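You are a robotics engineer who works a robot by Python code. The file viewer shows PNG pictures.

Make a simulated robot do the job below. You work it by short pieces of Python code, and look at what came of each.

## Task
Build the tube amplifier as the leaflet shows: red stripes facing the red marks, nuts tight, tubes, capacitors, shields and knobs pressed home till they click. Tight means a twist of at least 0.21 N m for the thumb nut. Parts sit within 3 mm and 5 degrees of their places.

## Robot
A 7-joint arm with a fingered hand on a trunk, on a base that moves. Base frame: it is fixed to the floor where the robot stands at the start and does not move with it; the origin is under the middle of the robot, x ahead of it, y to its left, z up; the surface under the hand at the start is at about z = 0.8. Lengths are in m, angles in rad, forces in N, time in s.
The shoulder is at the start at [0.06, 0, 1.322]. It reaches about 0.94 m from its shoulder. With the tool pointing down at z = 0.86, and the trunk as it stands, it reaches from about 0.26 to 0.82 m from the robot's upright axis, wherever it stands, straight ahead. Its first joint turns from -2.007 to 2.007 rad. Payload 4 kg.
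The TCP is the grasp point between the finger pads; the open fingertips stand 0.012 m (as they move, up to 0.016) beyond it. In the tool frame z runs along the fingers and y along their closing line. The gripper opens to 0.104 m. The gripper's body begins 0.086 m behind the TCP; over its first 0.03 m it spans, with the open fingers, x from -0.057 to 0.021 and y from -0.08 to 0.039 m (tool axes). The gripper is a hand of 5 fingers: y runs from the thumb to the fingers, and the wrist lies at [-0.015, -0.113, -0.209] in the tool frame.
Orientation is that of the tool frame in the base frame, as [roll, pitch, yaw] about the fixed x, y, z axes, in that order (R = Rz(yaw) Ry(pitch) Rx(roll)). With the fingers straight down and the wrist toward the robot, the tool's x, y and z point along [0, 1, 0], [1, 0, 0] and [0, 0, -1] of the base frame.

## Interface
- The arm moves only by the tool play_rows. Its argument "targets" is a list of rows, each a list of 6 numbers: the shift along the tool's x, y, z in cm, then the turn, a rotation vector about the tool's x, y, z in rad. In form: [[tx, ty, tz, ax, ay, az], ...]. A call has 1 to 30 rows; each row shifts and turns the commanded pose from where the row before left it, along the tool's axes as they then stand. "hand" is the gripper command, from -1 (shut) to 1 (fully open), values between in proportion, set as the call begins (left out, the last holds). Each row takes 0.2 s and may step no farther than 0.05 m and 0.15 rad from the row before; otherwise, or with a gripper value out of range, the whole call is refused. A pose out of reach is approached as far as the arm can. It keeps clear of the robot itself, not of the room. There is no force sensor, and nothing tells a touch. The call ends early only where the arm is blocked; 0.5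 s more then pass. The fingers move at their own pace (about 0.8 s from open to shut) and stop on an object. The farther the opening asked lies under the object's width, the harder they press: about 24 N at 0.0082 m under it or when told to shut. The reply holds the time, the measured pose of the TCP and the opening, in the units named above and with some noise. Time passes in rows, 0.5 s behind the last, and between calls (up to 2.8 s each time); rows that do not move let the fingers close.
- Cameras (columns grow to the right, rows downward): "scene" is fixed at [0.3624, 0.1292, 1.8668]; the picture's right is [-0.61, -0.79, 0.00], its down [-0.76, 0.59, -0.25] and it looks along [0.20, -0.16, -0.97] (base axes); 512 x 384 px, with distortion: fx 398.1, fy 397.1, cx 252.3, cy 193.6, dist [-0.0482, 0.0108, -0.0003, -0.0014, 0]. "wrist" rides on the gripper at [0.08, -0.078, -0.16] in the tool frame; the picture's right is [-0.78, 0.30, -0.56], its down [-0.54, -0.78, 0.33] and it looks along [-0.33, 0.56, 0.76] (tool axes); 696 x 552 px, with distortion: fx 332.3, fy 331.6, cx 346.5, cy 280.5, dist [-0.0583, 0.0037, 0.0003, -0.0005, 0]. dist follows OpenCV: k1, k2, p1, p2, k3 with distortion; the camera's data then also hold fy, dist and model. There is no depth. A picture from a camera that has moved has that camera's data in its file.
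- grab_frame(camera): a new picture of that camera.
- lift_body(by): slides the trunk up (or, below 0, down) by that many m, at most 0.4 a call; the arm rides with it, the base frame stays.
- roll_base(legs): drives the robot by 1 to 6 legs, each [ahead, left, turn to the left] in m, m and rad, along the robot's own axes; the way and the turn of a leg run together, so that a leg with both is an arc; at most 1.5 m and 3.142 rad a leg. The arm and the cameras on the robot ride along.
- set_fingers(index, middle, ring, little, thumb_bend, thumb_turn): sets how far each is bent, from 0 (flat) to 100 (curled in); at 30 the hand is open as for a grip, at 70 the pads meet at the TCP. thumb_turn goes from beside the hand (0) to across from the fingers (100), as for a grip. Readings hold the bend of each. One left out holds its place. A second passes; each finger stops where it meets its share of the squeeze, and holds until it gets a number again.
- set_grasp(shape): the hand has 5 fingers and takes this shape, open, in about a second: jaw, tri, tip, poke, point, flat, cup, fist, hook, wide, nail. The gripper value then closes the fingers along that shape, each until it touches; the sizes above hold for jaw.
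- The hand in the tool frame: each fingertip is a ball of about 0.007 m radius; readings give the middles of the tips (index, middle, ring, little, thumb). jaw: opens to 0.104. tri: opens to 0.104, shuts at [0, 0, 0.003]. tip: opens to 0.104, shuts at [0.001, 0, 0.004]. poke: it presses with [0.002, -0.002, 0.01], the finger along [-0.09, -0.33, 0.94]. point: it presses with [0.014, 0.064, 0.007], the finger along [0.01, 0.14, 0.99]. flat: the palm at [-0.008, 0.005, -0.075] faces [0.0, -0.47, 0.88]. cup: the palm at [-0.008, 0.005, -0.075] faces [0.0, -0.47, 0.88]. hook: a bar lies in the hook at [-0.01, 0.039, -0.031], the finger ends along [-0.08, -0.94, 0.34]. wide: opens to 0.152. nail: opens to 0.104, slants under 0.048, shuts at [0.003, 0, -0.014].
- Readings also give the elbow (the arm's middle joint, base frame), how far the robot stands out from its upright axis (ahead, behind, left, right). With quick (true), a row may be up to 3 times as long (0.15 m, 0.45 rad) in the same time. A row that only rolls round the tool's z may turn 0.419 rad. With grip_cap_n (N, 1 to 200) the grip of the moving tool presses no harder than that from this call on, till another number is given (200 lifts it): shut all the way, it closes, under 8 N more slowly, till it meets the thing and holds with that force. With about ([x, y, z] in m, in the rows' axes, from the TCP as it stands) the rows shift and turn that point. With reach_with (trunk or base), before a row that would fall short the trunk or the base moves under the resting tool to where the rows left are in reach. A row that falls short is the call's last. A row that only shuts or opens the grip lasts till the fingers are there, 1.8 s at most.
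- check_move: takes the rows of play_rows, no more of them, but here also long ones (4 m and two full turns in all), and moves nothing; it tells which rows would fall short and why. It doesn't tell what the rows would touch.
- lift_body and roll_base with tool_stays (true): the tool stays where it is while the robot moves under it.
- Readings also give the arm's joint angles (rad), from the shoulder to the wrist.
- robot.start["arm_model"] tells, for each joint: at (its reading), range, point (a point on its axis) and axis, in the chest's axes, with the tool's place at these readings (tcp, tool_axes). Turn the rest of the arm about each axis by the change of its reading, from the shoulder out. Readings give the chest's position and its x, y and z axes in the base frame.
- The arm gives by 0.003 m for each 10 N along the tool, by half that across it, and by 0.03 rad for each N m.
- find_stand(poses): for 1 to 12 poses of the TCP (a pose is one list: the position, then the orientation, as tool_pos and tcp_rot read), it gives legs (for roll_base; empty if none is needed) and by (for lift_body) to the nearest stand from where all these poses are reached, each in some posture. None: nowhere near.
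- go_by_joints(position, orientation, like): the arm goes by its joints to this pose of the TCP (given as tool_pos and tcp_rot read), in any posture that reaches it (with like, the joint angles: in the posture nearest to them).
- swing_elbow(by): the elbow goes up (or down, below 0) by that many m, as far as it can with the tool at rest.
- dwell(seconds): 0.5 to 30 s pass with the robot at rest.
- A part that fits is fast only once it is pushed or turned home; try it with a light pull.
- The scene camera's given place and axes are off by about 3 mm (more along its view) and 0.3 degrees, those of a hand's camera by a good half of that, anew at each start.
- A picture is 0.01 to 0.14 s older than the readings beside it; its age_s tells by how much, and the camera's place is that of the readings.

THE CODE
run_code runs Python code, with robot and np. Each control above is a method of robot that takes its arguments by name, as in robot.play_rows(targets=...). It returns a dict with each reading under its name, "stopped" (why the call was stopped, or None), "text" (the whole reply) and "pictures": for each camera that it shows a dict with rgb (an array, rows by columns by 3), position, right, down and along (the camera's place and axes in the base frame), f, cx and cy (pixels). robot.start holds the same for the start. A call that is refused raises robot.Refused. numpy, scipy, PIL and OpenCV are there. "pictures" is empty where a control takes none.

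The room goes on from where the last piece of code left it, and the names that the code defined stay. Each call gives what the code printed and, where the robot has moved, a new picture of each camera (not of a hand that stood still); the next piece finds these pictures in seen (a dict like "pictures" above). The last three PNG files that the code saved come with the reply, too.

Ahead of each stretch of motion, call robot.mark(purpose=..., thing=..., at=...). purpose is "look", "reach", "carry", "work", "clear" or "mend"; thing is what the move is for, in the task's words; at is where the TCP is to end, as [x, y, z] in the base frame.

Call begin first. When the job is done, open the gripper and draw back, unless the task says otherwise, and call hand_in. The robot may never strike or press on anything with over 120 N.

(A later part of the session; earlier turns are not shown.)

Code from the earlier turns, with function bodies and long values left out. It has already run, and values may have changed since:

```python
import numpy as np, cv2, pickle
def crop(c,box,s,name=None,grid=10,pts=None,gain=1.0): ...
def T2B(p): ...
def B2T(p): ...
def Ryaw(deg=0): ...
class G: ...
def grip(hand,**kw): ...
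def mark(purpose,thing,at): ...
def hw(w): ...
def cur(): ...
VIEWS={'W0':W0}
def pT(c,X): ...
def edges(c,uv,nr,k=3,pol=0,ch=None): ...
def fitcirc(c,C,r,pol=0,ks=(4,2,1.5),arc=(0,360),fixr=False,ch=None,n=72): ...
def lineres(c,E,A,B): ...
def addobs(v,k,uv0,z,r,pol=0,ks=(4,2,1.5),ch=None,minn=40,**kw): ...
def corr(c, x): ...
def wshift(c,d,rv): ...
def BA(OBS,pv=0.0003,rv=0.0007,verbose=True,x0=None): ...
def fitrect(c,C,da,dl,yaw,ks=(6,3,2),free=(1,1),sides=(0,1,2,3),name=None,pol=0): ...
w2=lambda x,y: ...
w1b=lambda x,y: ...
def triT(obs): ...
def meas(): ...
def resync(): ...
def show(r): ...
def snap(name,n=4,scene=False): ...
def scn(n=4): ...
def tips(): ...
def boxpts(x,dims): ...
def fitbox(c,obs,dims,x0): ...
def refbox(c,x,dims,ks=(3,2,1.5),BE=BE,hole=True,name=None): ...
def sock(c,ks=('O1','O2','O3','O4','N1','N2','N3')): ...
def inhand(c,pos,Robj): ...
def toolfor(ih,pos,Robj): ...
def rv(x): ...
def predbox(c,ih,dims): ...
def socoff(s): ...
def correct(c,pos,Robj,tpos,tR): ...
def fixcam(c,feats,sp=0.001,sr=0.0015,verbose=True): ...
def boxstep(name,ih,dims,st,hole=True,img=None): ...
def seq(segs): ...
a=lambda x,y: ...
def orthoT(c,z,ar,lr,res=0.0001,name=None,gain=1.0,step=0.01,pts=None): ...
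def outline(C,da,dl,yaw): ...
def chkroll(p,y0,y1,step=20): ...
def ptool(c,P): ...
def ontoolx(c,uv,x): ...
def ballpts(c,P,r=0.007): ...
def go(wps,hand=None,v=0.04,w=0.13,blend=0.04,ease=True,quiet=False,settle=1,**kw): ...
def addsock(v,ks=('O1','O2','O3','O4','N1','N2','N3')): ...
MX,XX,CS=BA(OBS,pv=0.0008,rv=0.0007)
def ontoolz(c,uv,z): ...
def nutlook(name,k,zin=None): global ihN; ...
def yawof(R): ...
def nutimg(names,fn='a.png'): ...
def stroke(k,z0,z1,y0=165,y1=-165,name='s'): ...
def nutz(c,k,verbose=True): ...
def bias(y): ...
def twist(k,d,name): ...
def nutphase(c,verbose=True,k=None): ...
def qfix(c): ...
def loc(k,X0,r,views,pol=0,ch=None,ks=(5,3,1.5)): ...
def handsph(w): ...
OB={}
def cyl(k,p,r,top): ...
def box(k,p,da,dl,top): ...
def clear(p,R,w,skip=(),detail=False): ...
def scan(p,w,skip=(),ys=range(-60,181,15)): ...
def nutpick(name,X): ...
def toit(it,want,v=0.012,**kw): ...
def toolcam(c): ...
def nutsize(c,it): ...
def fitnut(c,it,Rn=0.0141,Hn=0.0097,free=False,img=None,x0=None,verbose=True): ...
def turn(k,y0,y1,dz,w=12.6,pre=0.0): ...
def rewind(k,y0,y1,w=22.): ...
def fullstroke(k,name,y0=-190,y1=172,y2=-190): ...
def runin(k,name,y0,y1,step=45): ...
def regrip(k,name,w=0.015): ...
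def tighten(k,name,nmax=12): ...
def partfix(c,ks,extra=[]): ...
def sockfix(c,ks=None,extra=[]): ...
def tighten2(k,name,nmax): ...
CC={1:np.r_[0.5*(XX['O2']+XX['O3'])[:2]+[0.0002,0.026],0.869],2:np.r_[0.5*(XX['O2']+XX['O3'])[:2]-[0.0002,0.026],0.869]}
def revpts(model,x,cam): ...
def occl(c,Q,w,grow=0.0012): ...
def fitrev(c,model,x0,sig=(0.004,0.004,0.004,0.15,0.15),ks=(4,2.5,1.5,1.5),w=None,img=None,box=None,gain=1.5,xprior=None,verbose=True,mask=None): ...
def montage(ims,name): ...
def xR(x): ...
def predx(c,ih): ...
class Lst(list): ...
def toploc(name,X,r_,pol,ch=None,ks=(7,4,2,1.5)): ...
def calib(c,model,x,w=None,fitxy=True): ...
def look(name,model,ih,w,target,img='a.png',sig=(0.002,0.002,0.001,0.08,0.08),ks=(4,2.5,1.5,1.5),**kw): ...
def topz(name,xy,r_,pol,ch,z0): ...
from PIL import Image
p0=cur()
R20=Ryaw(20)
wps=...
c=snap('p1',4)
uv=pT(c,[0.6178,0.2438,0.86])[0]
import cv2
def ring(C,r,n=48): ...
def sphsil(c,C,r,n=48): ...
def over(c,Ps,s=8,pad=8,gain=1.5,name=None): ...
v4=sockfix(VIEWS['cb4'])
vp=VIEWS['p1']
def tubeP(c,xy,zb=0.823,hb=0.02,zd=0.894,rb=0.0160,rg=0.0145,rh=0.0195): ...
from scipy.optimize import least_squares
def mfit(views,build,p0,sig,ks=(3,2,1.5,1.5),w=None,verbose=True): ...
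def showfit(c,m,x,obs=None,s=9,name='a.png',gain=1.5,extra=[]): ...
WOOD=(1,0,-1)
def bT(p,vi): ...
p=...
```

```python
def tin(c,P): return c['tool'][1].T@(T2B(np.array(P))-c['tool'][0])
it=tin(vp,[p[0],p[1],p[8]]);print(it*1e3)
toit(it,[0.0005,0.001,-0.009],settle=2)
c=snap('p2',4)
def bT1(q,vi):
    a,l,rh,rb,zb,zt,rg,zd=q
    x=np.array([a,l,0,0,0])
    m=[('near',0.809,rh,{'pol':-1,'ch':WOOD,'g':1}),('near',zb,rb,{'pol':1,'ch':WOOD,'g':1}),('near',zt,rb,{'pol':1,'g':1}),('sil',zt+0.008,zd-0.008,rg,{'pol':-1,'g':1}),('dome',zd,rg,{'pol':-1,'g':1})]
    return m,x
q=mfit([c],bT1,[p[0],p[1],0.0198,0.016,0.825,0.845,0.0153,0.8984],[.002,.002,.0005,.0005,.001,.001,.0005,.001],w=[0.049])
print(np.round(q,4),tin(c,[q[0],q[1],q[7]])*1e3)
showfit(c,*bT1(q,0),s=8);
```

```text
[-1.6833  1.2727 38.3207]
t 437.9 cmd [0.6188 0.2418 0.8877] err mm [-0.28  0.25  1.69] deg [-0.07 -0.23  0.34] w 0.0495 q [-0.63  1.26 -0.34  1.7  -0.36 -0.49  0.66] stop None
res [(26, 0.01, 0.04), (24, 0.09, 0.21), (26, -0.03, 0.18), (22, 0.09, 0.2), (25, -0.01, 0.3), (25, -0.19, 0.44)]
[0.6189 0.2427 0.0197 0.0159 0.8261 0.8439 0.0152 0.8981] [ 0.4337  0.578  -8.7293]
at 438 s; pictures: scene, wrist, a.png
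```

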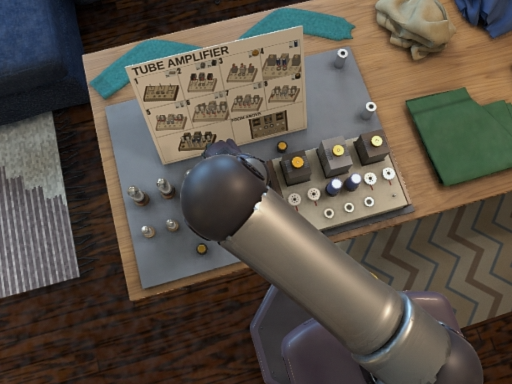

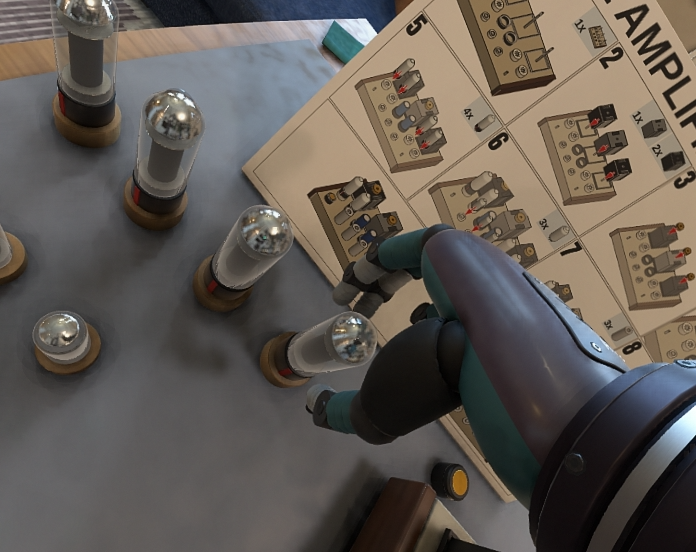

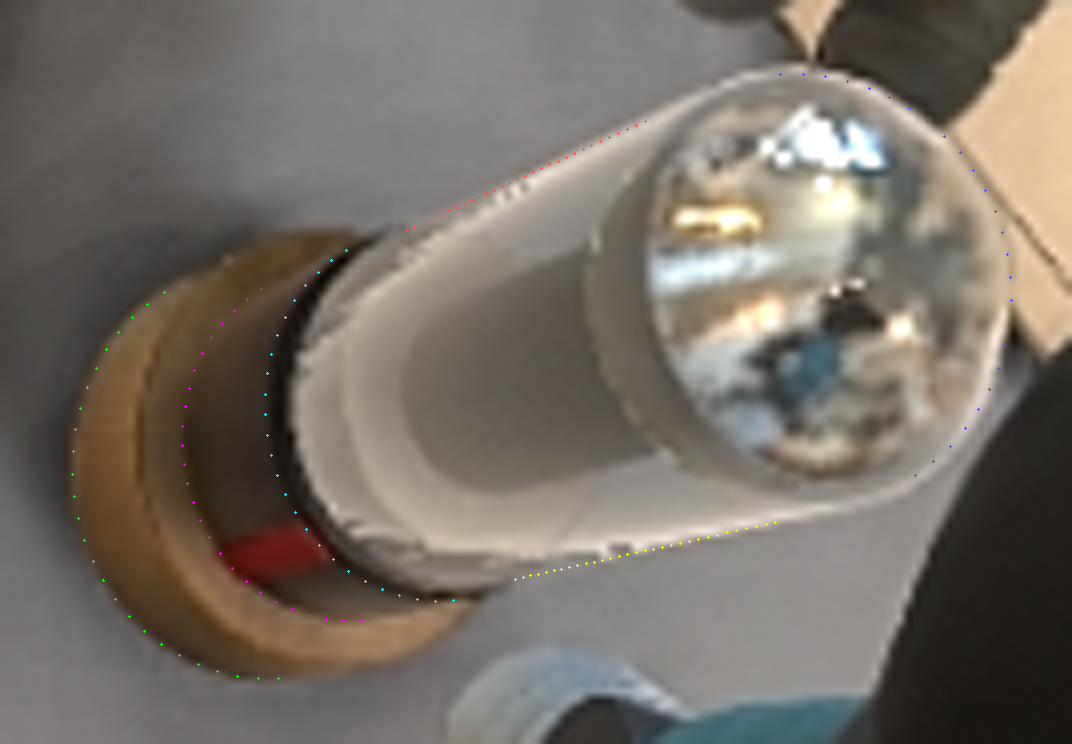

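```python
from scipy.ndimage import map_coordinates
def stripe(c,x,r=0.0161,z0=0.004,z1=0.014,span=45,guess=0.):
    """azimuth (deg, T frame, 0 = facing -a) of the red stripe"""
    R=xR(x);az=np.radians(np.arange(-span,span+.01,0.5)+guess);zs=np.linspace(z0,z1,11);rgb=c['rgb'].astype(np.float32)
    prof=[]
    for z in zs:
        P=x[:3]+np.stack([-r*np.cos(az),-r*np.sin(az),0*az+z],1)@R.T;uv=pT(c,P)
        ch=[map_coordinates(rgb[...,i],[uv[:,1],uv[:,0]],order=1) for i in range(3)]
        prof.append(ch[0]-1.25*ch[1])
    pr=np.mean(prof,0);i=np.argmax(pr);base=np.median(pr[np.abs(np.arange(len(pr))-i)>24]);h=(pr[i]+base)/2
    a=i
    while a>0 and pr[a]>h:a-=1
    b=i
    while b<len(pr)-1 and pr[b]>h:b+=1
    ea=np.interp(h,[pr[a],pr[a+1]],np.degrees(az[[a,a+1]]));eb=np.interp(h,[pr[b],pr[b-1]],np.degrees(az[[b,b-1]]))
    print('stripe az %.1f width %.1f contrast %.0f'%((ea+eb)/2,eb-ea,pr[i]-base));return (ea+eb)/2
xt=np.array([q[0],q[1],0.8255,0,0])
TUBE=[('near',0.,0.016,{'pol':1,'g':1.}),('near',0.0195,0.0150,{'pol':-1,'g':2}),('sil',0.028,0.064,0.0152,{'pol':-1,'g':1.5}),('dome',0.0728,0.0152,{'pol':-1,'g':1.5}),('near',0.0675,0.0135,{'pol':1,'g':1.})]
TUBEc=calib(c,TUBE,xt,0.049)
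x=fitrev(c,TUBEc,xt,sig=(0.002,0.002,0.001,0.08,0.08),w=0.049,img='a.png')
az=stripe(c,xt)
stripe(vp,np.r_[p[:2],0.8255,0,0]);stripe(v4,np.r_[p[0]+p[9],p[1]+p[10],0.8255,0,0]);
```

```text
radii [('near', np.float64(15.77)), ('near', np.float64(14.11)), ('sil', np.float64(15.17)), ('dome', np.float64(15.19)), ('near', np.float64(13.02))]
fit [0.6188 0.2426 0.8256] tilt [-0.15 -0.03] sd [0.18 0.16 0.43 0.16 0.16] res [(24, 0.03), (25, -0.02), (22, 0.03), (25, -0.03), (25, -0.03), (24, 0.17)]
stripe az 0.1 width 15.6 contrast 44
stripe az 0.5 width 16.2 contrast 41
stripe az -1.1 width 23.5 contrast 31
at 438 s; pictures: a.png
```

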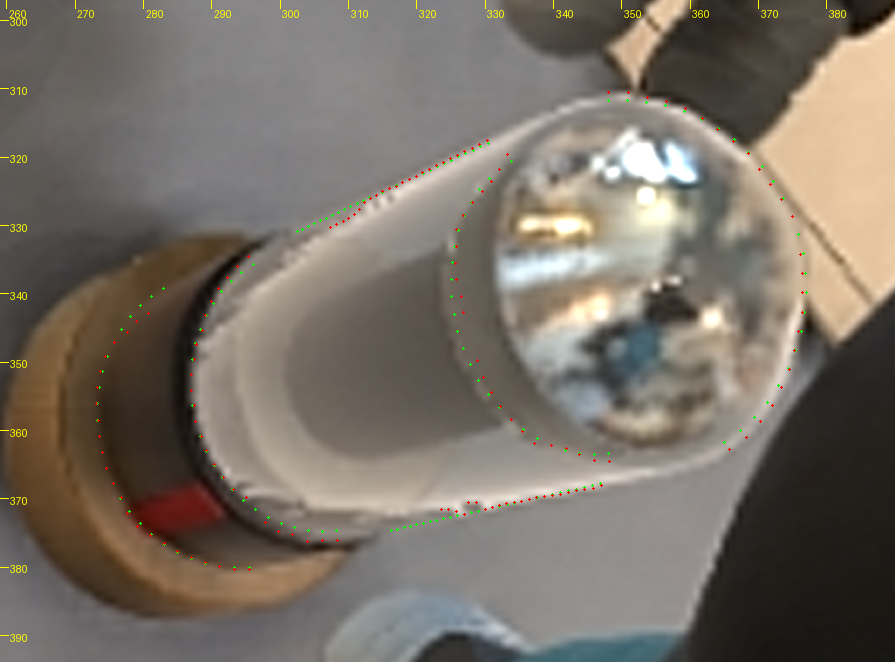

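```python
def bT2(u,vi):
    a,l,z1,r1,z2,r2,rg,zd,z3=u
    m=[('near',z1,r1,{'pol':1,'g':1.}),('near',z2,r2,{'pol':-1,'g':2}),('sil',0.030,0.064,rg,{'pol':-1,'g':1.5}),('dome',zd,rg,{'pol':-1,'g':1.5}),('near',z3,r1,{'pol':1,'g':1.})]
    return m,np.array([a,l,0.8255,0,0])
u=mfit([c],bT2,[q[0],q[1],0,0.016,0.021,0.015,0.0152,0.0728,0.0195],[.0005,.0005,.001,.0003,.002,.0005,.0003,.001,.002],w=[0.049])
print(np.round(u*1e3,2));TUBEc,xt=bT2(u,0)
x=fitrev(c,TUBEc,xt,sig=(0.002,0.002,0.001,0.08,0.08),w=0.049,img='a.png')
ih=inhand(c,xt[:3],xR(xt));ih0=ih;print(ih[0]*1e3)
grip(hw(0.016))
del OB['P4']
mark('carry','big tube',np.r_[XX['O1'][:2],0.937])
go([(cur()+[0,0,0.035],None)],v=0.012,settle=0,ease=False)
c=snap('p3',3);x=fitrev(c,TUBEc,predx(c,ih),sig=(0.002,0.002,0.001,0.08,0.08),w=0.026,img='b.png');ih=inhand(c,x[:3],xR(x));print(ih[0]*1e3);az=stripe(c,x)
```

```text
res [(23, 0.03, 0.11), (26, 0.02, 0.13), (22, 0.14, 0.18), (25, -0.04, 0.29), (25, -0.2, 0.46), (26, 0.02, 0.18)]
[618.94 242.66   0.56  16.09  21.9   15.21  15.22  72.51  18.58]
fit [0.6189 0.2425 0.8257] tilt [-0.29 -0.11] sd [0.16 0.12 0.46 0.16 0.22] res [(23, 0.01), (26, 0.01), (22, 0.11), (25, 0.05), (25, -0.27), (26, 0.0)]
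[ 0.5516  0.377  63.87  ]
t 439.5 cmd [0.6188 0.2418 0.8877] err mm [-0.34  0.17  1.37] deg [-0.06 -0.23  0.34] w 0.0228 q [-0.63  1.26 -0.34  1.7  -0.36 -0.49  0.66] stop None
t 440.8 cmd [0.6188 0.2418 0.9227] err mm [-0.75  1.51  1.88] deg [ 0.01 -0.15  0.38] w 0.0228 q [-0.62  1.16 -0.32  1.76 -0.4  -0.45  0.65] stop None
fit [0.6179 0.2434 0.8616] tilt [-1.18  0.64] sd [0.23 0.16 0.73 0.18 0.37] res [(17, 0.25), (25, 0.01), (2, -0.3), (25, 0.23), (14, -0.61), (26, -0.11)]
[ 0.1593 -0.3013 62.9542]
stripe az 0.5 width 16.0 contrast 60
at 441 s; pictures: scene, wrist, a.png, b.png
```

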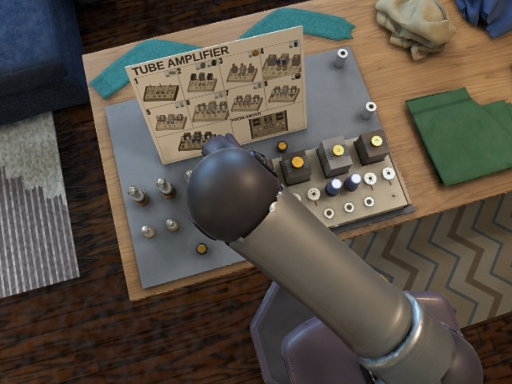

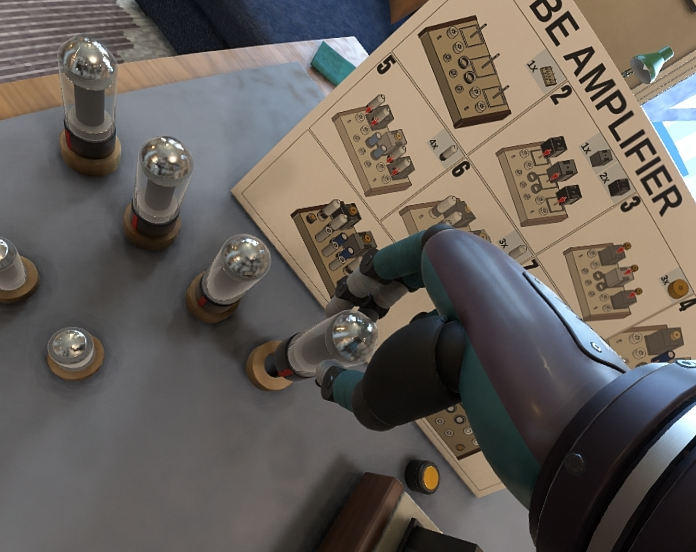

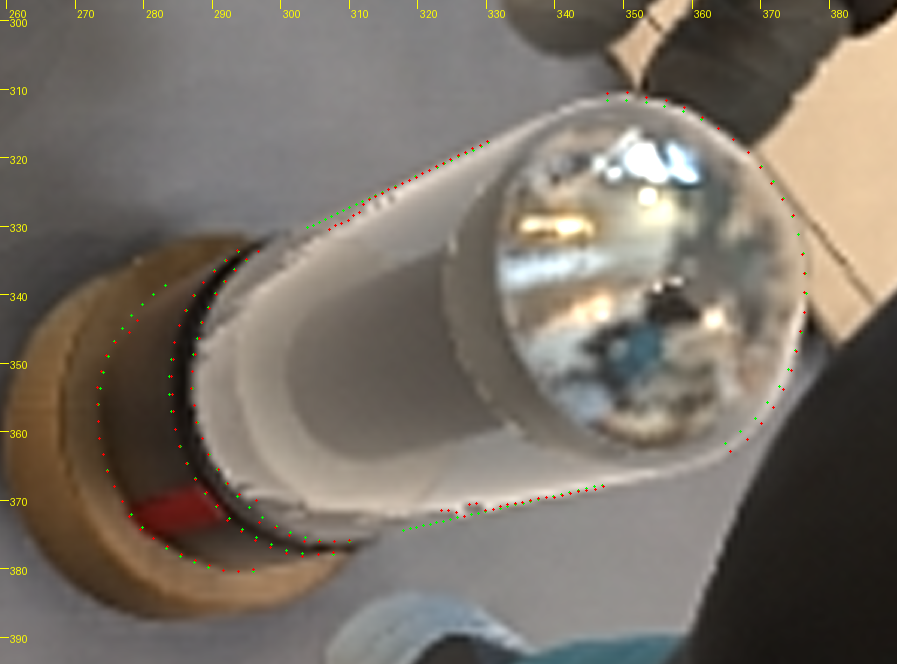

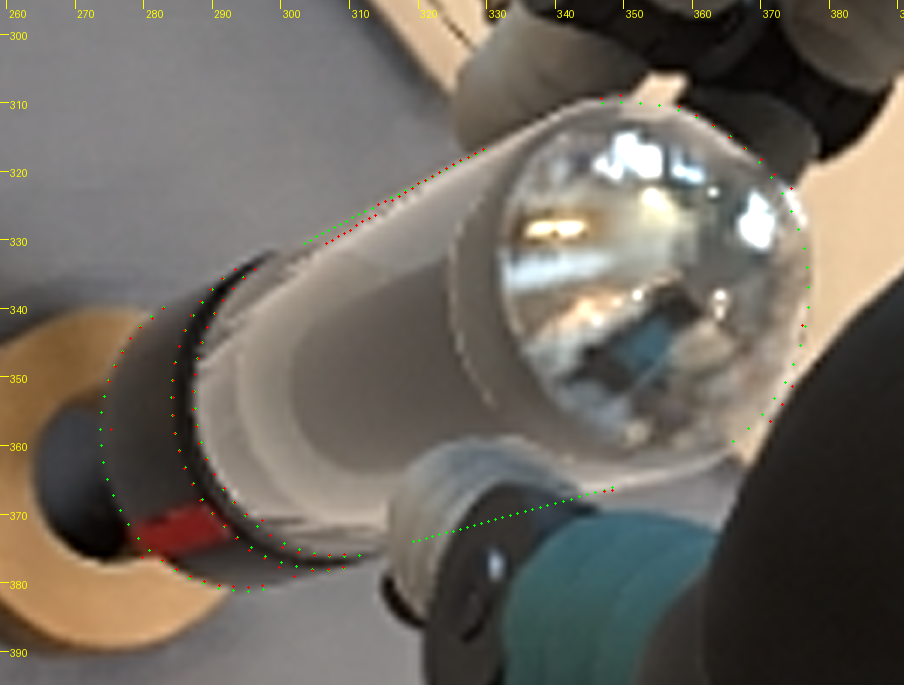

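```python
def RzT(deg):
    t=np.radians(deg);return np.array([[np.cos(t),-np.sin(t),0],[np.sin(t),np.cos(t),0],[0,0,1]])
CYd=-0.48
p_,R_=correct(c,x[:3],xR(x),XX['O1']+[0,0,0.021],RzT(CYd-az))
print(p_,yawof(R_))
wps=[(np.r_[0.60,0.225,0.965],G.R.copy()),(np.r_[0.505,0.135,0.98],R_),(p_+[0,0,0.015],R_),(p_,R_)]
go(wps,settle=2,blend=0.025)
G.socks=['O2','O3','O4','N1','N2','N3']
c,x,ih=look('p4',TUBEc,ih,0.026,XX['O1']);az=stripe(c,x)
```

```text
[0.4914 0.0769 0.9551] 19.048972762978746
t 443.0 cmd [0.4914 0.0769 0.9551] err mm [ 0.06 -1.97  1.26] deg [-0.11 -0.05  0.31] w 0.0226 q [-0.4   1.11 -0.49  2.26 -0.57 -1.    0.5 ] stop None
fix n 2 rms 0.02 true-cmd mm [-0.65 -1.29  0.98] [-0.07 -0.03  0.18]
fit [0.4916 0.0769 0.894 ] tilt [ 0.16 -1.12] sd [0.19 0.13 0.61 0.15 0.3 ] res [(22, 0.09), (25, 0.02), (1, -0.24), (28, -0.01), (25, -0.18), (26, -0.01)]
in hand [ 0.01  0.12 62.12] was [ 0.16 -0.3  62.95] | off target mm [ 0.4  -2.86 20.91]
stripe az 1.2 width 14.9 contrast 51
at 443 s; pictures: scene, wrist, a.png
```

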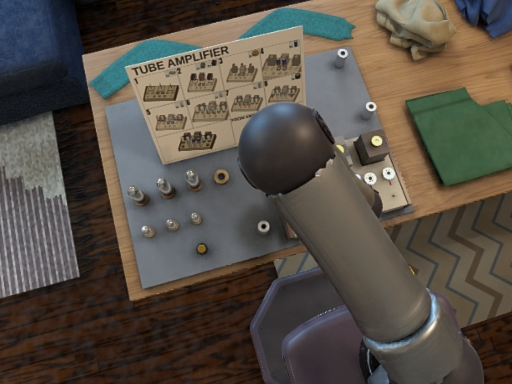

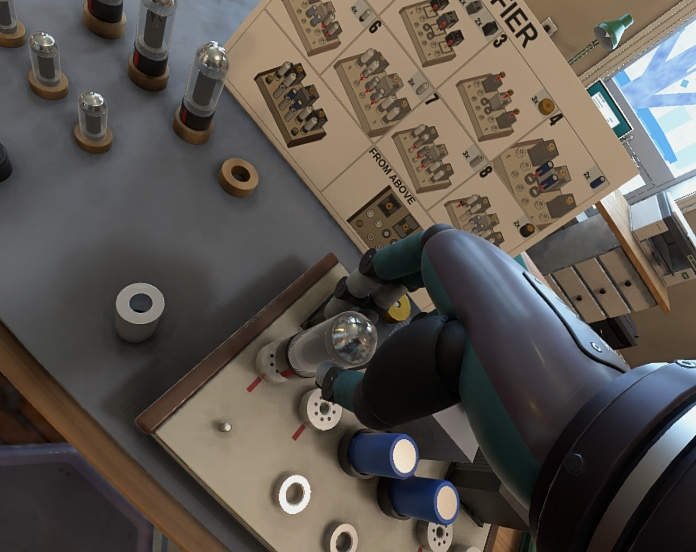

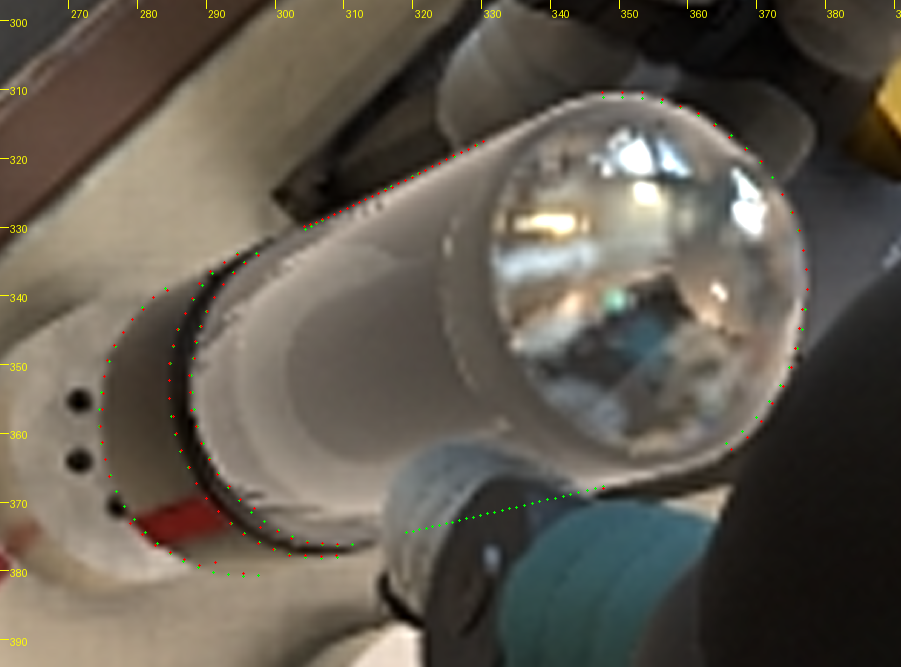

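```python
def blob(c,uv,rad=3.2,it=4):
    g=c['rgb'].astype(np.float32).mean(2);u,v=uv
    for _ in range(it):
        if not(8<u<687 and 8<v<543): return None
        yy,xx=np.mgrid[int(v)-6:int(v)+8,int(u)-6:int(u)+8];d=np.hypot(xx-u,yy-v);pa=g[yy,xx]
        rg=pa[(d>rad)&(d<rad+1.2)];bg=np.percentile(rg,50);w=np.clip(bg*0.85-pa,0,None)*(d<=rad)
        if w.sum()<1: return None
        u,v=(w*xx).sum()/w.sum(),(w*yy).sum()/w.sum()
    if np.percentile(rg,8)<0.78*bg or pa[d<1.2].mean()>0.55*bg: return None
    return np.array([u,v])
G.pins=['O1','O2','O3','O4']
LC={'C1':(np.r_[CC[1][:2],0.9197],0.0111,-1,(1,0,0)),'C2':(np.r_[CC[2][:2],0.9195],0.0111,-1,(1,0,0))}
def feats(c):
    fe=[];nm=[];cam=B2T(c['position'])
    for k in G.pins:
        for j in range(8):
            t=np.radians(22.5+45*j+CYd);P=XX[k]+0.00875*np.array([np.cos(t),np.sin(t),0]);uv=pT(c,P)[0]
            b=blob(c,uv,rad=0.0021*332/np.linalg.norm(P-cam))
            if b is not None and np.linalg.norm(b-uv)<3: fe.append((P,b));nm.append(k+str(j))
    for k in G.socks:
        if k[0]=='O': continue
        uv=pT(c,XX[k])[0]
        if not(20<uv[0]<676 and 20<uv[1]<532): continue
        f=fitcirc(c,XX[k],0.0122,-1,ks=(4,2,1.5))
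        if f and f['n']>55 and np.linalg.norm(f['C']-XX[k])<0.004: fe+= [(XX[k],f['uv'])]*2;nm+=[k]*2
    for k,(P,rr,pol,ch) in LC.items():
        uv=pT(c,P)[0]
        if not(20<uv[0]<676 and 20<uv[1]<532): continue
        f=fitcirc(c,P,rr,pol,ks=(4,2,1.5),ch=ch)
        if f and f['n']>62 and np.linalg.norm(f['C']-P)<0.004 and abs(f['r']-rr)<0.0006: fe+=[(P,f['uv'])]*2;nm+=[k]*2
    return fe,nm
def fix2(c,verbose=False):
    fe,nm=feats(c);c2=fixcam(c,fe)
    e=np.array([pT(c2,P)[0]-uv for P,uv in fe]);bad=np.linalg.norm(e,axis=1)>0.7
    if bad.any():
        print('drop',[n for n,b in zip(nm,bad) if b]);fe=[f for f,b in zip(fe,bad) if not b];c2=fixcam(c,fe)
    if verbose: print({n:tuple(np.round(v,2)) for n,v in zip(nm,e.tolist())})
    else: print(' '.join(dict.fromkeys(nm)))
    return c2
c=fix2(VIEWS['p4'],True)
x=fitrev(c,TUBEc,predx(c,ih),sig=(0.002,0.002,0.001,0.08,0.08),w=0.026);print((x[:3]-XX['O1'])*1e3);az=stripe(c,x)
c_=fix2(VIEWS['cb4'],True)
```

```text
fix n 15 rms 0.09 true-cmd mm [-1.26 -1.15  1.02] [-0.   -0.13  0.47]
{'O13': (np.float64(-0.05), np.float64(0.1)), 'O22': (np.float64(-0.06), np.float64(0.05)), 'O23': (np.float64(-0.09), np.float64(-0.17)), 'O24': (np.float64(-0.14), np.float64(0.03)), 'O25': (np.float64(-0.04), np.float64(-0.1)), 'O26': (np.float64(-0.08), np.float64(0.04)), 'O33': (np.float64(-0.17), np.float64(-0.04)), 'O35': (np.float64(0.02), np.float64(-0.05)), 'O36': (np.float64(0.07), np.float64(0.0)), 'N1': (np.float64(0.09), np.float64(-0.14)), 'C1': (np.float64(0.13), np.float64(0.11)), 'C2': (np.float64(0.02), np.float64(0.04))}
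fit [0.491  0.0771 0.8943] tilt [ 0.2  -1.37] sd [0.2  0.13 0.63 0.15 0.31] res [(22, 0.07), (25, 0.03), (28, 0.01), (25, -0.16), (26, -0.01)]
[-0.2051 -2.6133 21.3101]
stripe az 1.5 width 14.8 contrast 51
fix n 30 rms 0.07 true-cmd mm [ 0.18 -0.42 -0.5 ] [ 0.36 -0.12  0.39]
{'O10': (np.float64(0.17), np.float64(0.03)), 'O11': (np.float64(-0.01), np.float64(-0.06)), 'O12': (np.float64(0.04), np.float64(-0.04)), 'O13': (np.float64(-0.1), np.float64(0.04)), 'O14': (np.float64(-0.08), np.float64(-0.03)), 'O15': (np.float64(-0.08), np.float64(0.06)), 'O16': (np.float64(0.12), np.float64(0.18)), 'O17': (np.float64(0.06), np.float64(-0.04)), 'O20': (np.float64(0.14), np.float64(-0.0)), 'O21': (np.float64(0.05), np.float64(-0.06)), 'O22': (np.float64(-0.13), np.float64(-0.09)), 'O23': (np.float64(-0.08), np.float64(0.01)), 'O24': (np.float64(-0.08), np.float64(0.04)), 'O25': (np.float64(0.01), np.float64(-0.02)), 'O26': (np.float64(0.07), np.float64(-0.01)), 'O27': (np.float64(0.09), np.float64(0.08)), 'O30': (np.float64(0.01), np.float64(-0.02)), 'O31': (np.float64(0.06), np.float64(-0.04)), 'O32': (np.float64(-0.12), np.float64(-0.06)), 'O33': (np.float64(-0.08), np.float64(-0.09)), 'O34': (np.float64(-0.05), np.float64(0.05)), 'O35': (np.float64(-0.09), np.float64(-0.02)), 'O36': (np.float64(0.03), np.float64(0.06)), 'O37': (np.float64(0.16), np.float64(-0.07)), 'N1': (np.float64(-0.07), np.float64(-0.01)), 'N2': (np.float64(0.04), np.float64(0.04)), 'N3': (np.float64(0.02), np.float64(0.03))}
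at 443 s; pictures: none, as the robot has not moved
```

```python
def look(name,model,ih,w,target,img='a.png',sig=(0.002,0.002,0.0007,0.08,0.08),ks=(4,2.5,1.5,1.5),**kw):
    c=fix2(snap(name,3));x=fitrev(c,model,predx(c,ih),sig=sig,w=w,img=img,ks=ks,**kw);ih2=inhand(c,x[:3],xR(x))
    print('in hand',np.round(ih2[0]*1e3,2),'was',np.round(ih[0]*1e3,2),'| off target mm',np.round((x[:3]-target)*1e3,2));return c,x,ih2
c=fix2(VIEWS['p4']);x=fitrev(c,TUBEc,predx(c,ih),sig=(0.002,0.002,0.0007,0.08,0.08),w=0.026);az=stripe(c,x);ih=inhand(c,x[:3],xR(x))
p_,R_=correct(c,x[:3],xR(x),XX['O1']+[0,0,0.017],RzT(CYd-az))
go([(p_+[0,0,0.001],R_),(p_,R_)],v=0.004,settle=1,blend=0.001)
c,x,ih=look('p5',TUBEc,ih,0.026,XX['O1']);az=stripe(c,x)
```

```text
fix n 15 rms 0.09 true-cmd mm [-1.26 -1.15  1.02] [-0.   -0.13  0.47]
O13 O22 O23 O24 O25 O26 O33 O35 O36 N1 C1 C2
fit [0.491  0.0771 0.8942] tilt [ 0.21 -1.3 ] sd [0.18 0.12 0.53 0.15 0.28] res [(22, 0.07), (25, 0.02), (28, 0.0), (25, -0.19), (26, -0.01)]
stripe az 1.5 width 14.9 contrast 51
t 444.0 cmd [0.4929 0.0797 0.9509] err mm [ 0.18 -0.39  0.97] deg [ 0.41 -0.21  0.26] w 0.0227 q [-0.4   1.11 -0.48  2.24 -0.55 -0.96  0.53] stop None
fix n 13 rms 0.09 true-cmd mm [-0.82 -0.38  1.77] [ 0.49 -0.2   0.44]
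O22 O23 O24 O25 O26 O33 O36 N1 C1 C2
fit [0.4916 0.081  0.8908] tilt [ 0.36 -0.08] sd [0.16 0.12 0.53 0.15 0.27] res [(24, 0.05), (25, 0.08), (26, -0.02), (26, -0.13), (26, 0.03)]
in hand [ 0.05 -0.02 61.88] was [ 0.06  0.08 61.9 ] | off target mm [ 0.44  1.21 17.75]
stripe az -2.2 width 15.5 contrast 52
at 444 s; pictures: scene, wrist, a.png
```

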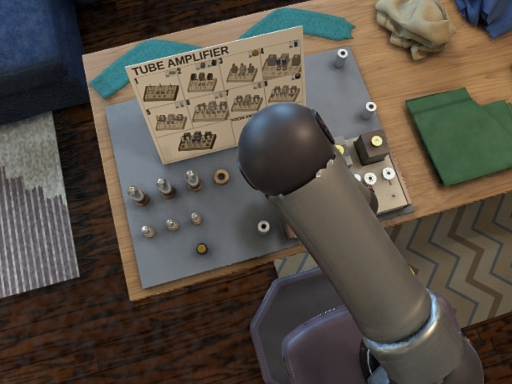

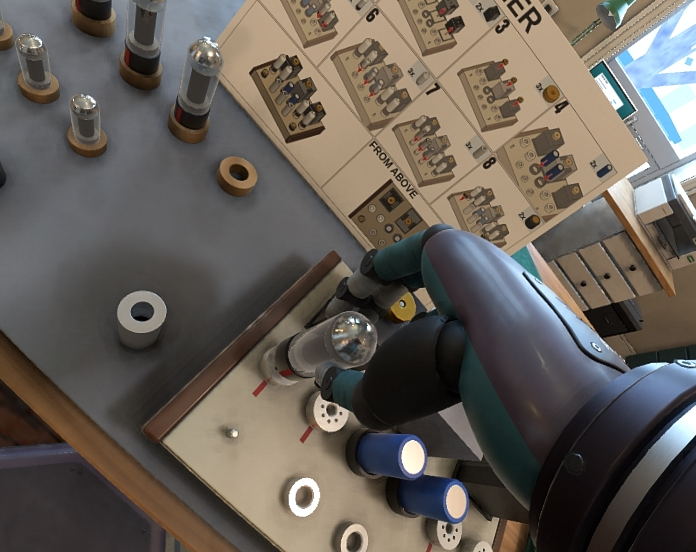

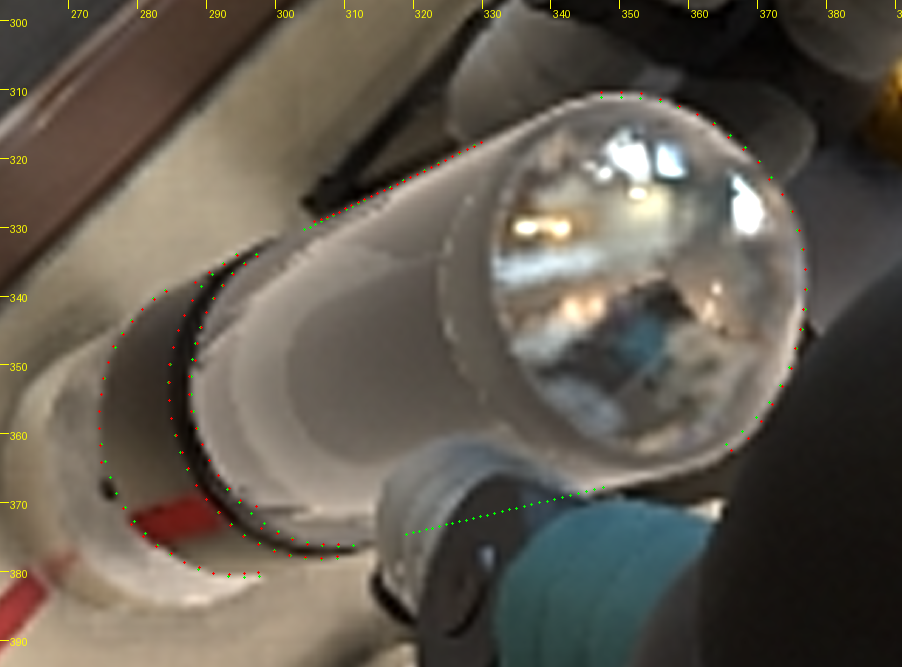

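```python
p_,R_=correct(c,x[:3],xR(x),XX['O1']+[0,0.0002,0.015],RzT(0.9))
go([(p_+[0,0,0.0015],R_),(p_,R_)],v=0.003,settle=1,blend=0.001)
c,x,ih=look('p6',TUBEc,ih,0.026,XX['O1']);az=stripe(c,x)
```

```text
t 444.5 cmd [0.4926 0.0791 0.9481] err mm [ 0.38 -0.07 -0.34] deg [0.22 0.09 0.36] w 0.0227 q [-0.4   1.12 -0.48  2.23 -0.56 -0.96  0.52] stop None
fix n 14 rms 0.08 true-cmd mm [-0.84  0.23  1.12] [0.35 0.04 0.52]
O22 O23 O24 O25 O26 O33 O35 O36 N1 C1 C2
fit [0.4909 0.0804 0.8874] tilt [-0.23  0.22] sd [0.16 0.12 0.53 0.14 0.27] res [(24, 0.05), (25, 0.03), (23, -0.01), (26, -0.12), (26, -0.0)]
in hand [ 0.01 -0.05 61.84] was [ 0.05 -0.02 61.88] | off target mm [-0.29  0.6  14.39]
stripe az -1.8 width 15.4 contrast 51
at 445 s; pictures: scene, wrist, a.png
```

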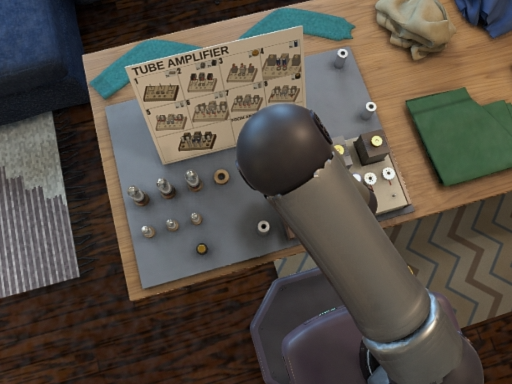

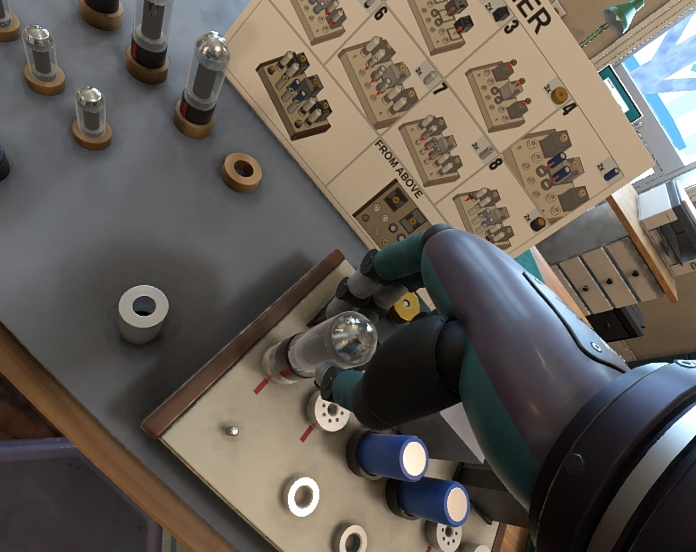

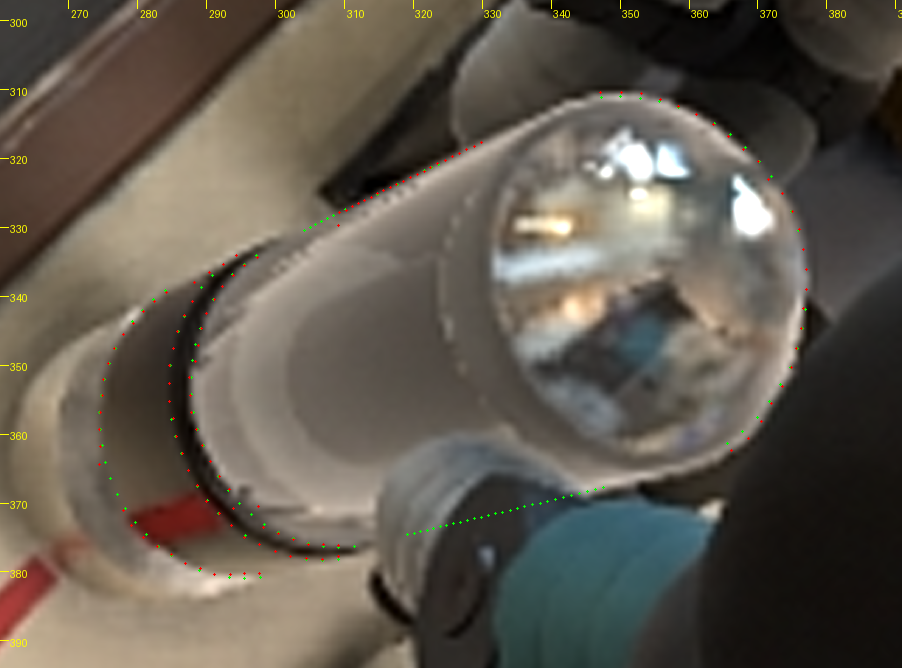

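```python
mark('work','big tube',np.r_[cur()[:2],0.932])
p_,R_=correct(c,x[:3],np.eye(3),XX['O1']+[0,0.0001,0.0065],RzT(1.0))
go([(np.r_[p_[:2],cur()[2]-0.001],R_),(p_,R_)],v=0.003,settle=0,blend=0.001)
c,x,ih=look('p7',TUBEc,ih,0.026,XX['O1']);az=stripe(c,x)
```

```text
t 445.7 cmd [0.4929 0.0786 0.9402] err mm [-1.38  0.53  1.66] deg [0.31 0.11 0.38] w 0.0224 q [-0.39  1.14 -0.48  2.22 -0.57 -0.97  0.52] stop None
fix n 12 rms 0.09 true-cmd mm [-1.45 -0.82  2.67] [0.34 0.09 0.52]
O22 O23 O24 O25 O26 O36 N1 C1 C2
fit [0.4905 0.0792 0.8809] tilt [0.41 0.6 ] sd [0.15 0.11 0.51 0.14 0.27] res [(24, 0.01), (26, 0.04), (1, -0.41), (24, 0.03), (26, -0.03), (26, -0.0)]
in hand [ 0.38  0.05 62.  ] was [ 0.01 -0.05 61.84] | off target mm [-0.69 -0.55  7.89]
stripe az 0.2 width 15.4 contrast 52
at 446 s; pictures: scene, wrist, a.png
```

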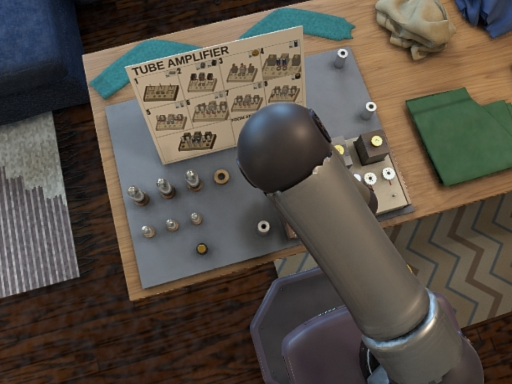

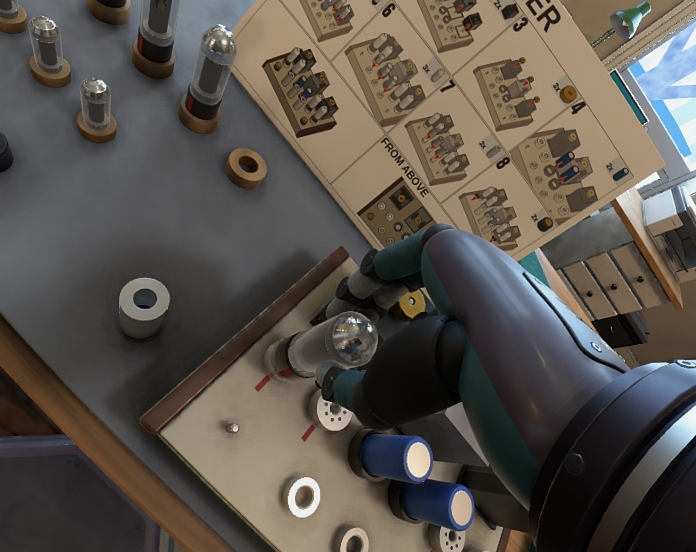

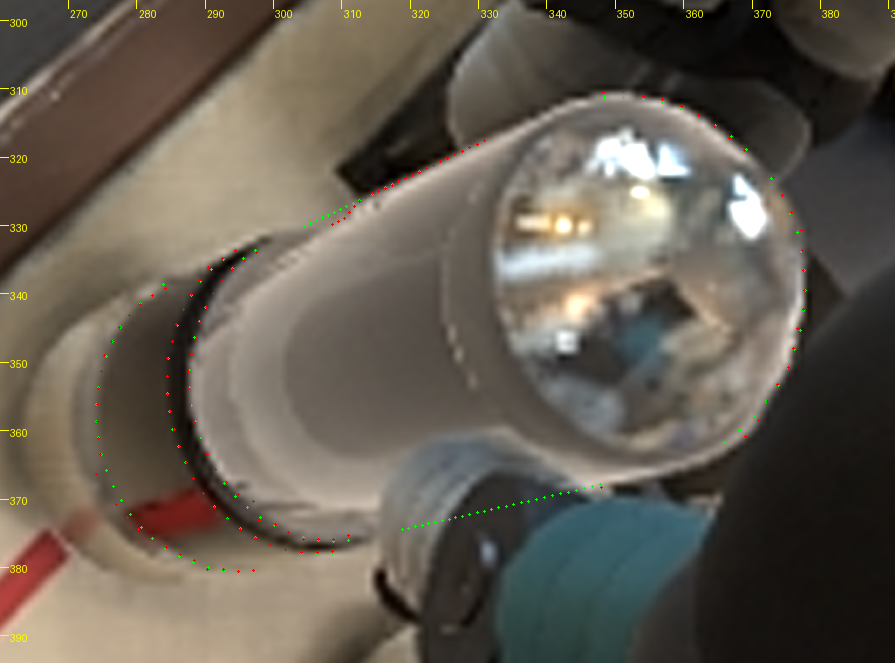

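```python
def gap(name,model,ih,K,w=0.026,img=None,z0=None):
    import io,contextlib
    with contextlib.redirect_stdout(io.StringIO()):
        c=fix2(snap(name,3));x=fitrev(c,model,predx(c,ih),sig=(0.002,0.002,0.001,0.08,0.08),w=w,ks=(4,2.5,1.5))
        x0=x.copy();cam=B2T(c['position']);d=x[:3]-cam;t=((K[:2]-cam[:2])@d[:2])/(d[:2]@d[:2]);x0[:3]=cam+t*d;x0[:2]=K[:2]
        x2=fitrev(c,model,x0,sig=(0.00005,0.00005,0.003,0.05,0.05),w=w,ks=(2,1.5),img=img)
    tp=B2T(c['tool'][0]);ih2=inhand(c,x[:3],xR(x))
    print('gap free %.2f onaxis %.2f off'%((x[2]-K[2])*1e3,(x2[2]-K[2])*1e3),np.round((x[:2]-K[:2])*1e3,2),'tilt',np.round(np.degrees(x[3:]),1),'| cmd z %.4f tool z %.4f give %.2f'%(cur()[2],tp[2],(tp[2]-cur()[2])*1e3),'lat',np.round((tp-cur())[:2]*1e3,1),'inhand z %.2f'%(ih2[0][2]*1e3))
    return c,x,ih2
c,x,ih=gap('p8',TUBEc,ih,XX['O1'])
for i in range(2):
    go([(cur()+[0.0002,0.0002,-0.004],None)],v=0.003,settle=0,ease=False,quiet=True)
    c,x,ih=gap('p9%d'%i,TUBEc,ih,XX['O1'],img='a.png')
```

```text
gap free 7.78 onaxis 7.26 off [-0.66 -0.57] tilt [0.4 0.6] | cmd z 0.9402 tool z 0.9429 give 2.66 lat [-1.4 -0.8] inhand z 62.11
gap free 2.81 onaxis 1.71 off [-0.47 -0.35] tilt [0.3 1. ] | cmd z 0.9362 tool z 0.9384 give 2.19 lat [-1.5 -0.5] inhand z 62.59
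gap free 1.22 onaxis 0.28 off [-0.34  0.01] tilt [0.2 0.7] | cmd z 0.9322 tool z 0.9370 give 4.74 lat [-2.  -0.2] inhand z 62.73
at 447 s; pictures: scene, wrist, a.png
```

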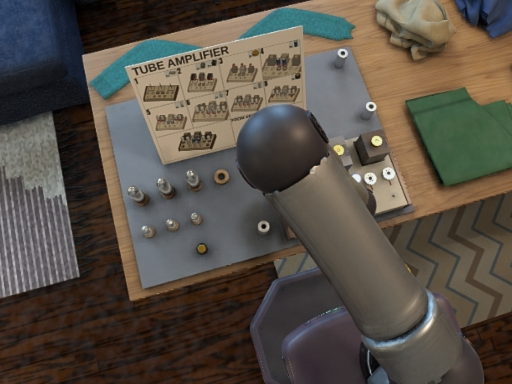

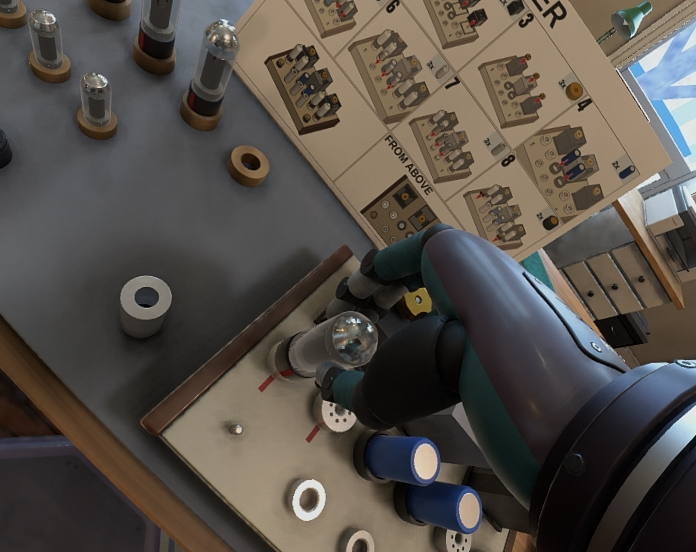

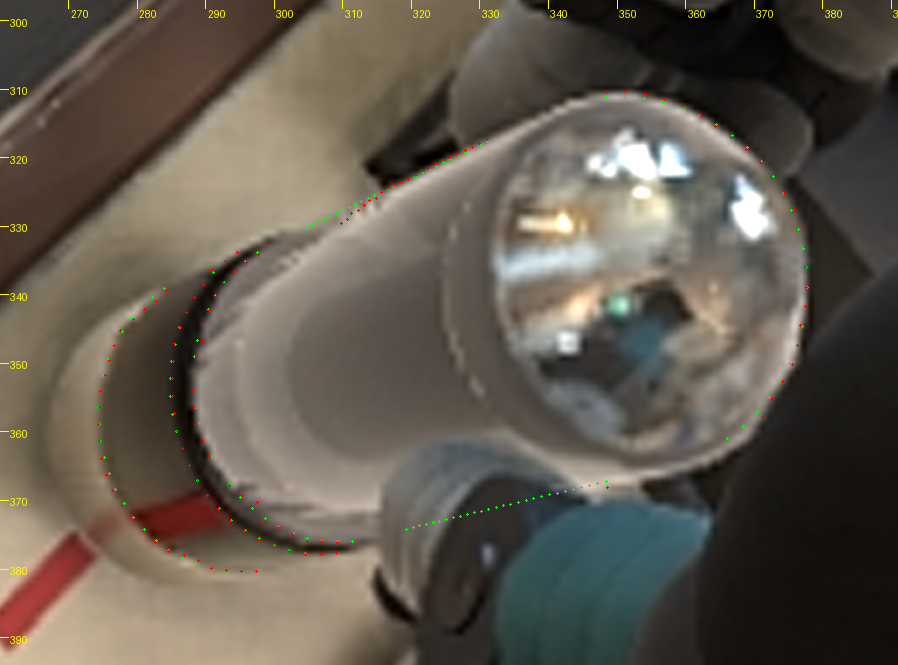

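```python
go([(cur()+[0.0003,0,-0.0035],None)],v=0.003,settle=0,ease=False,quiet=True)
c,x,ih=gap('p10',TUBEc,ih,XX['O1'],img='a.png');az=stripe(c,x)
```

```text
gap free 0.67 onaxis 0.32 off [-0.21 -0.09] tilt [0.2 1.1] | cmd z 0.9287 tool z 0.9364 give 7.65 lat [-2.  -0.2] inhand z 62.69
stripe az 0.0 width 15.4 contrast 49
at 448 s; pictures: scene, wrist, a.png
```

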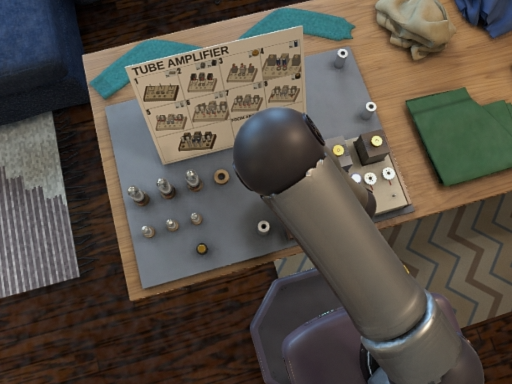

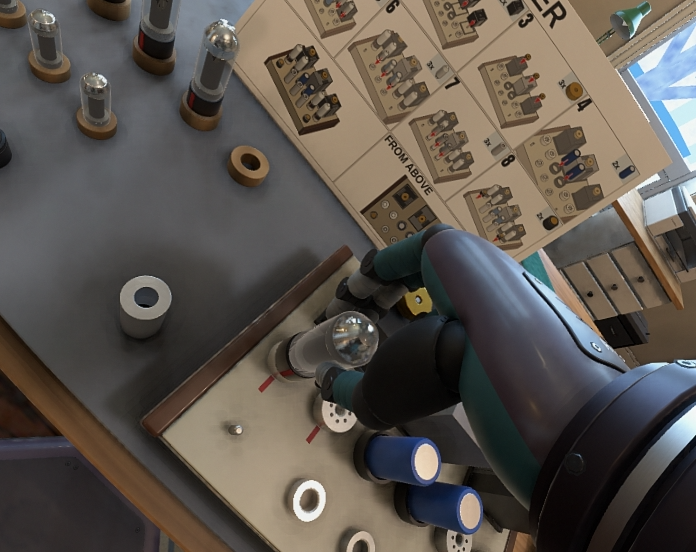

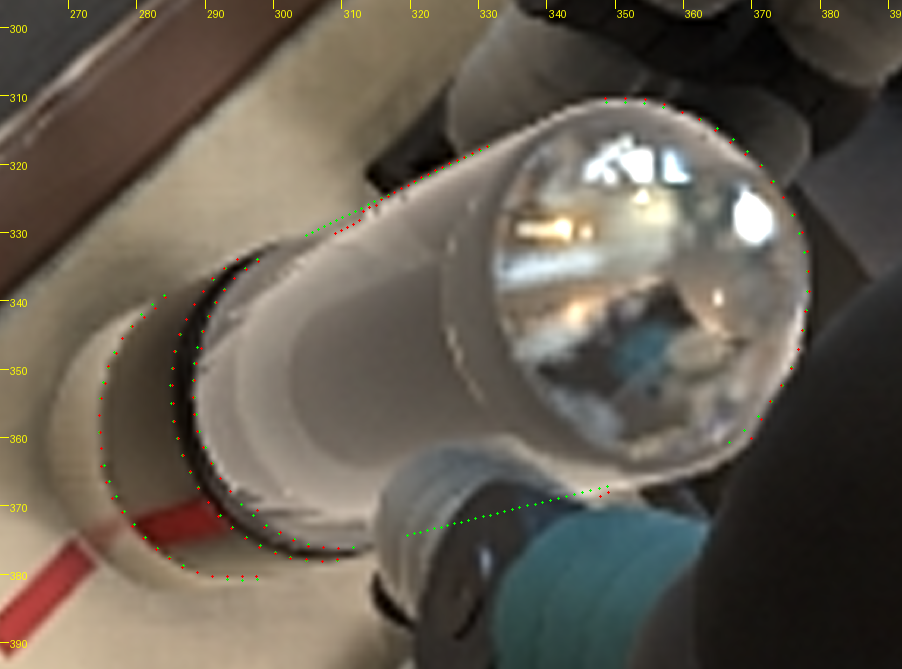

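```python
go([(np.r_[cur()[:2],0.9383],None)],v=0.005,settle=0,ease=False,quiet=True)
c,x,ih=gap('p11',TUBEc,ih,XX['O1'])
```

```text
gap free 1.55 onaxis 0.33 off [-0.46  0.  ] tilt [0.2 0.7] | cmd z 0.9383 tool z 0.9375 give -0.81 lat [-2.1 -0.2] inhand z 62.91
at 448 s; pictures: scene, wrist
```

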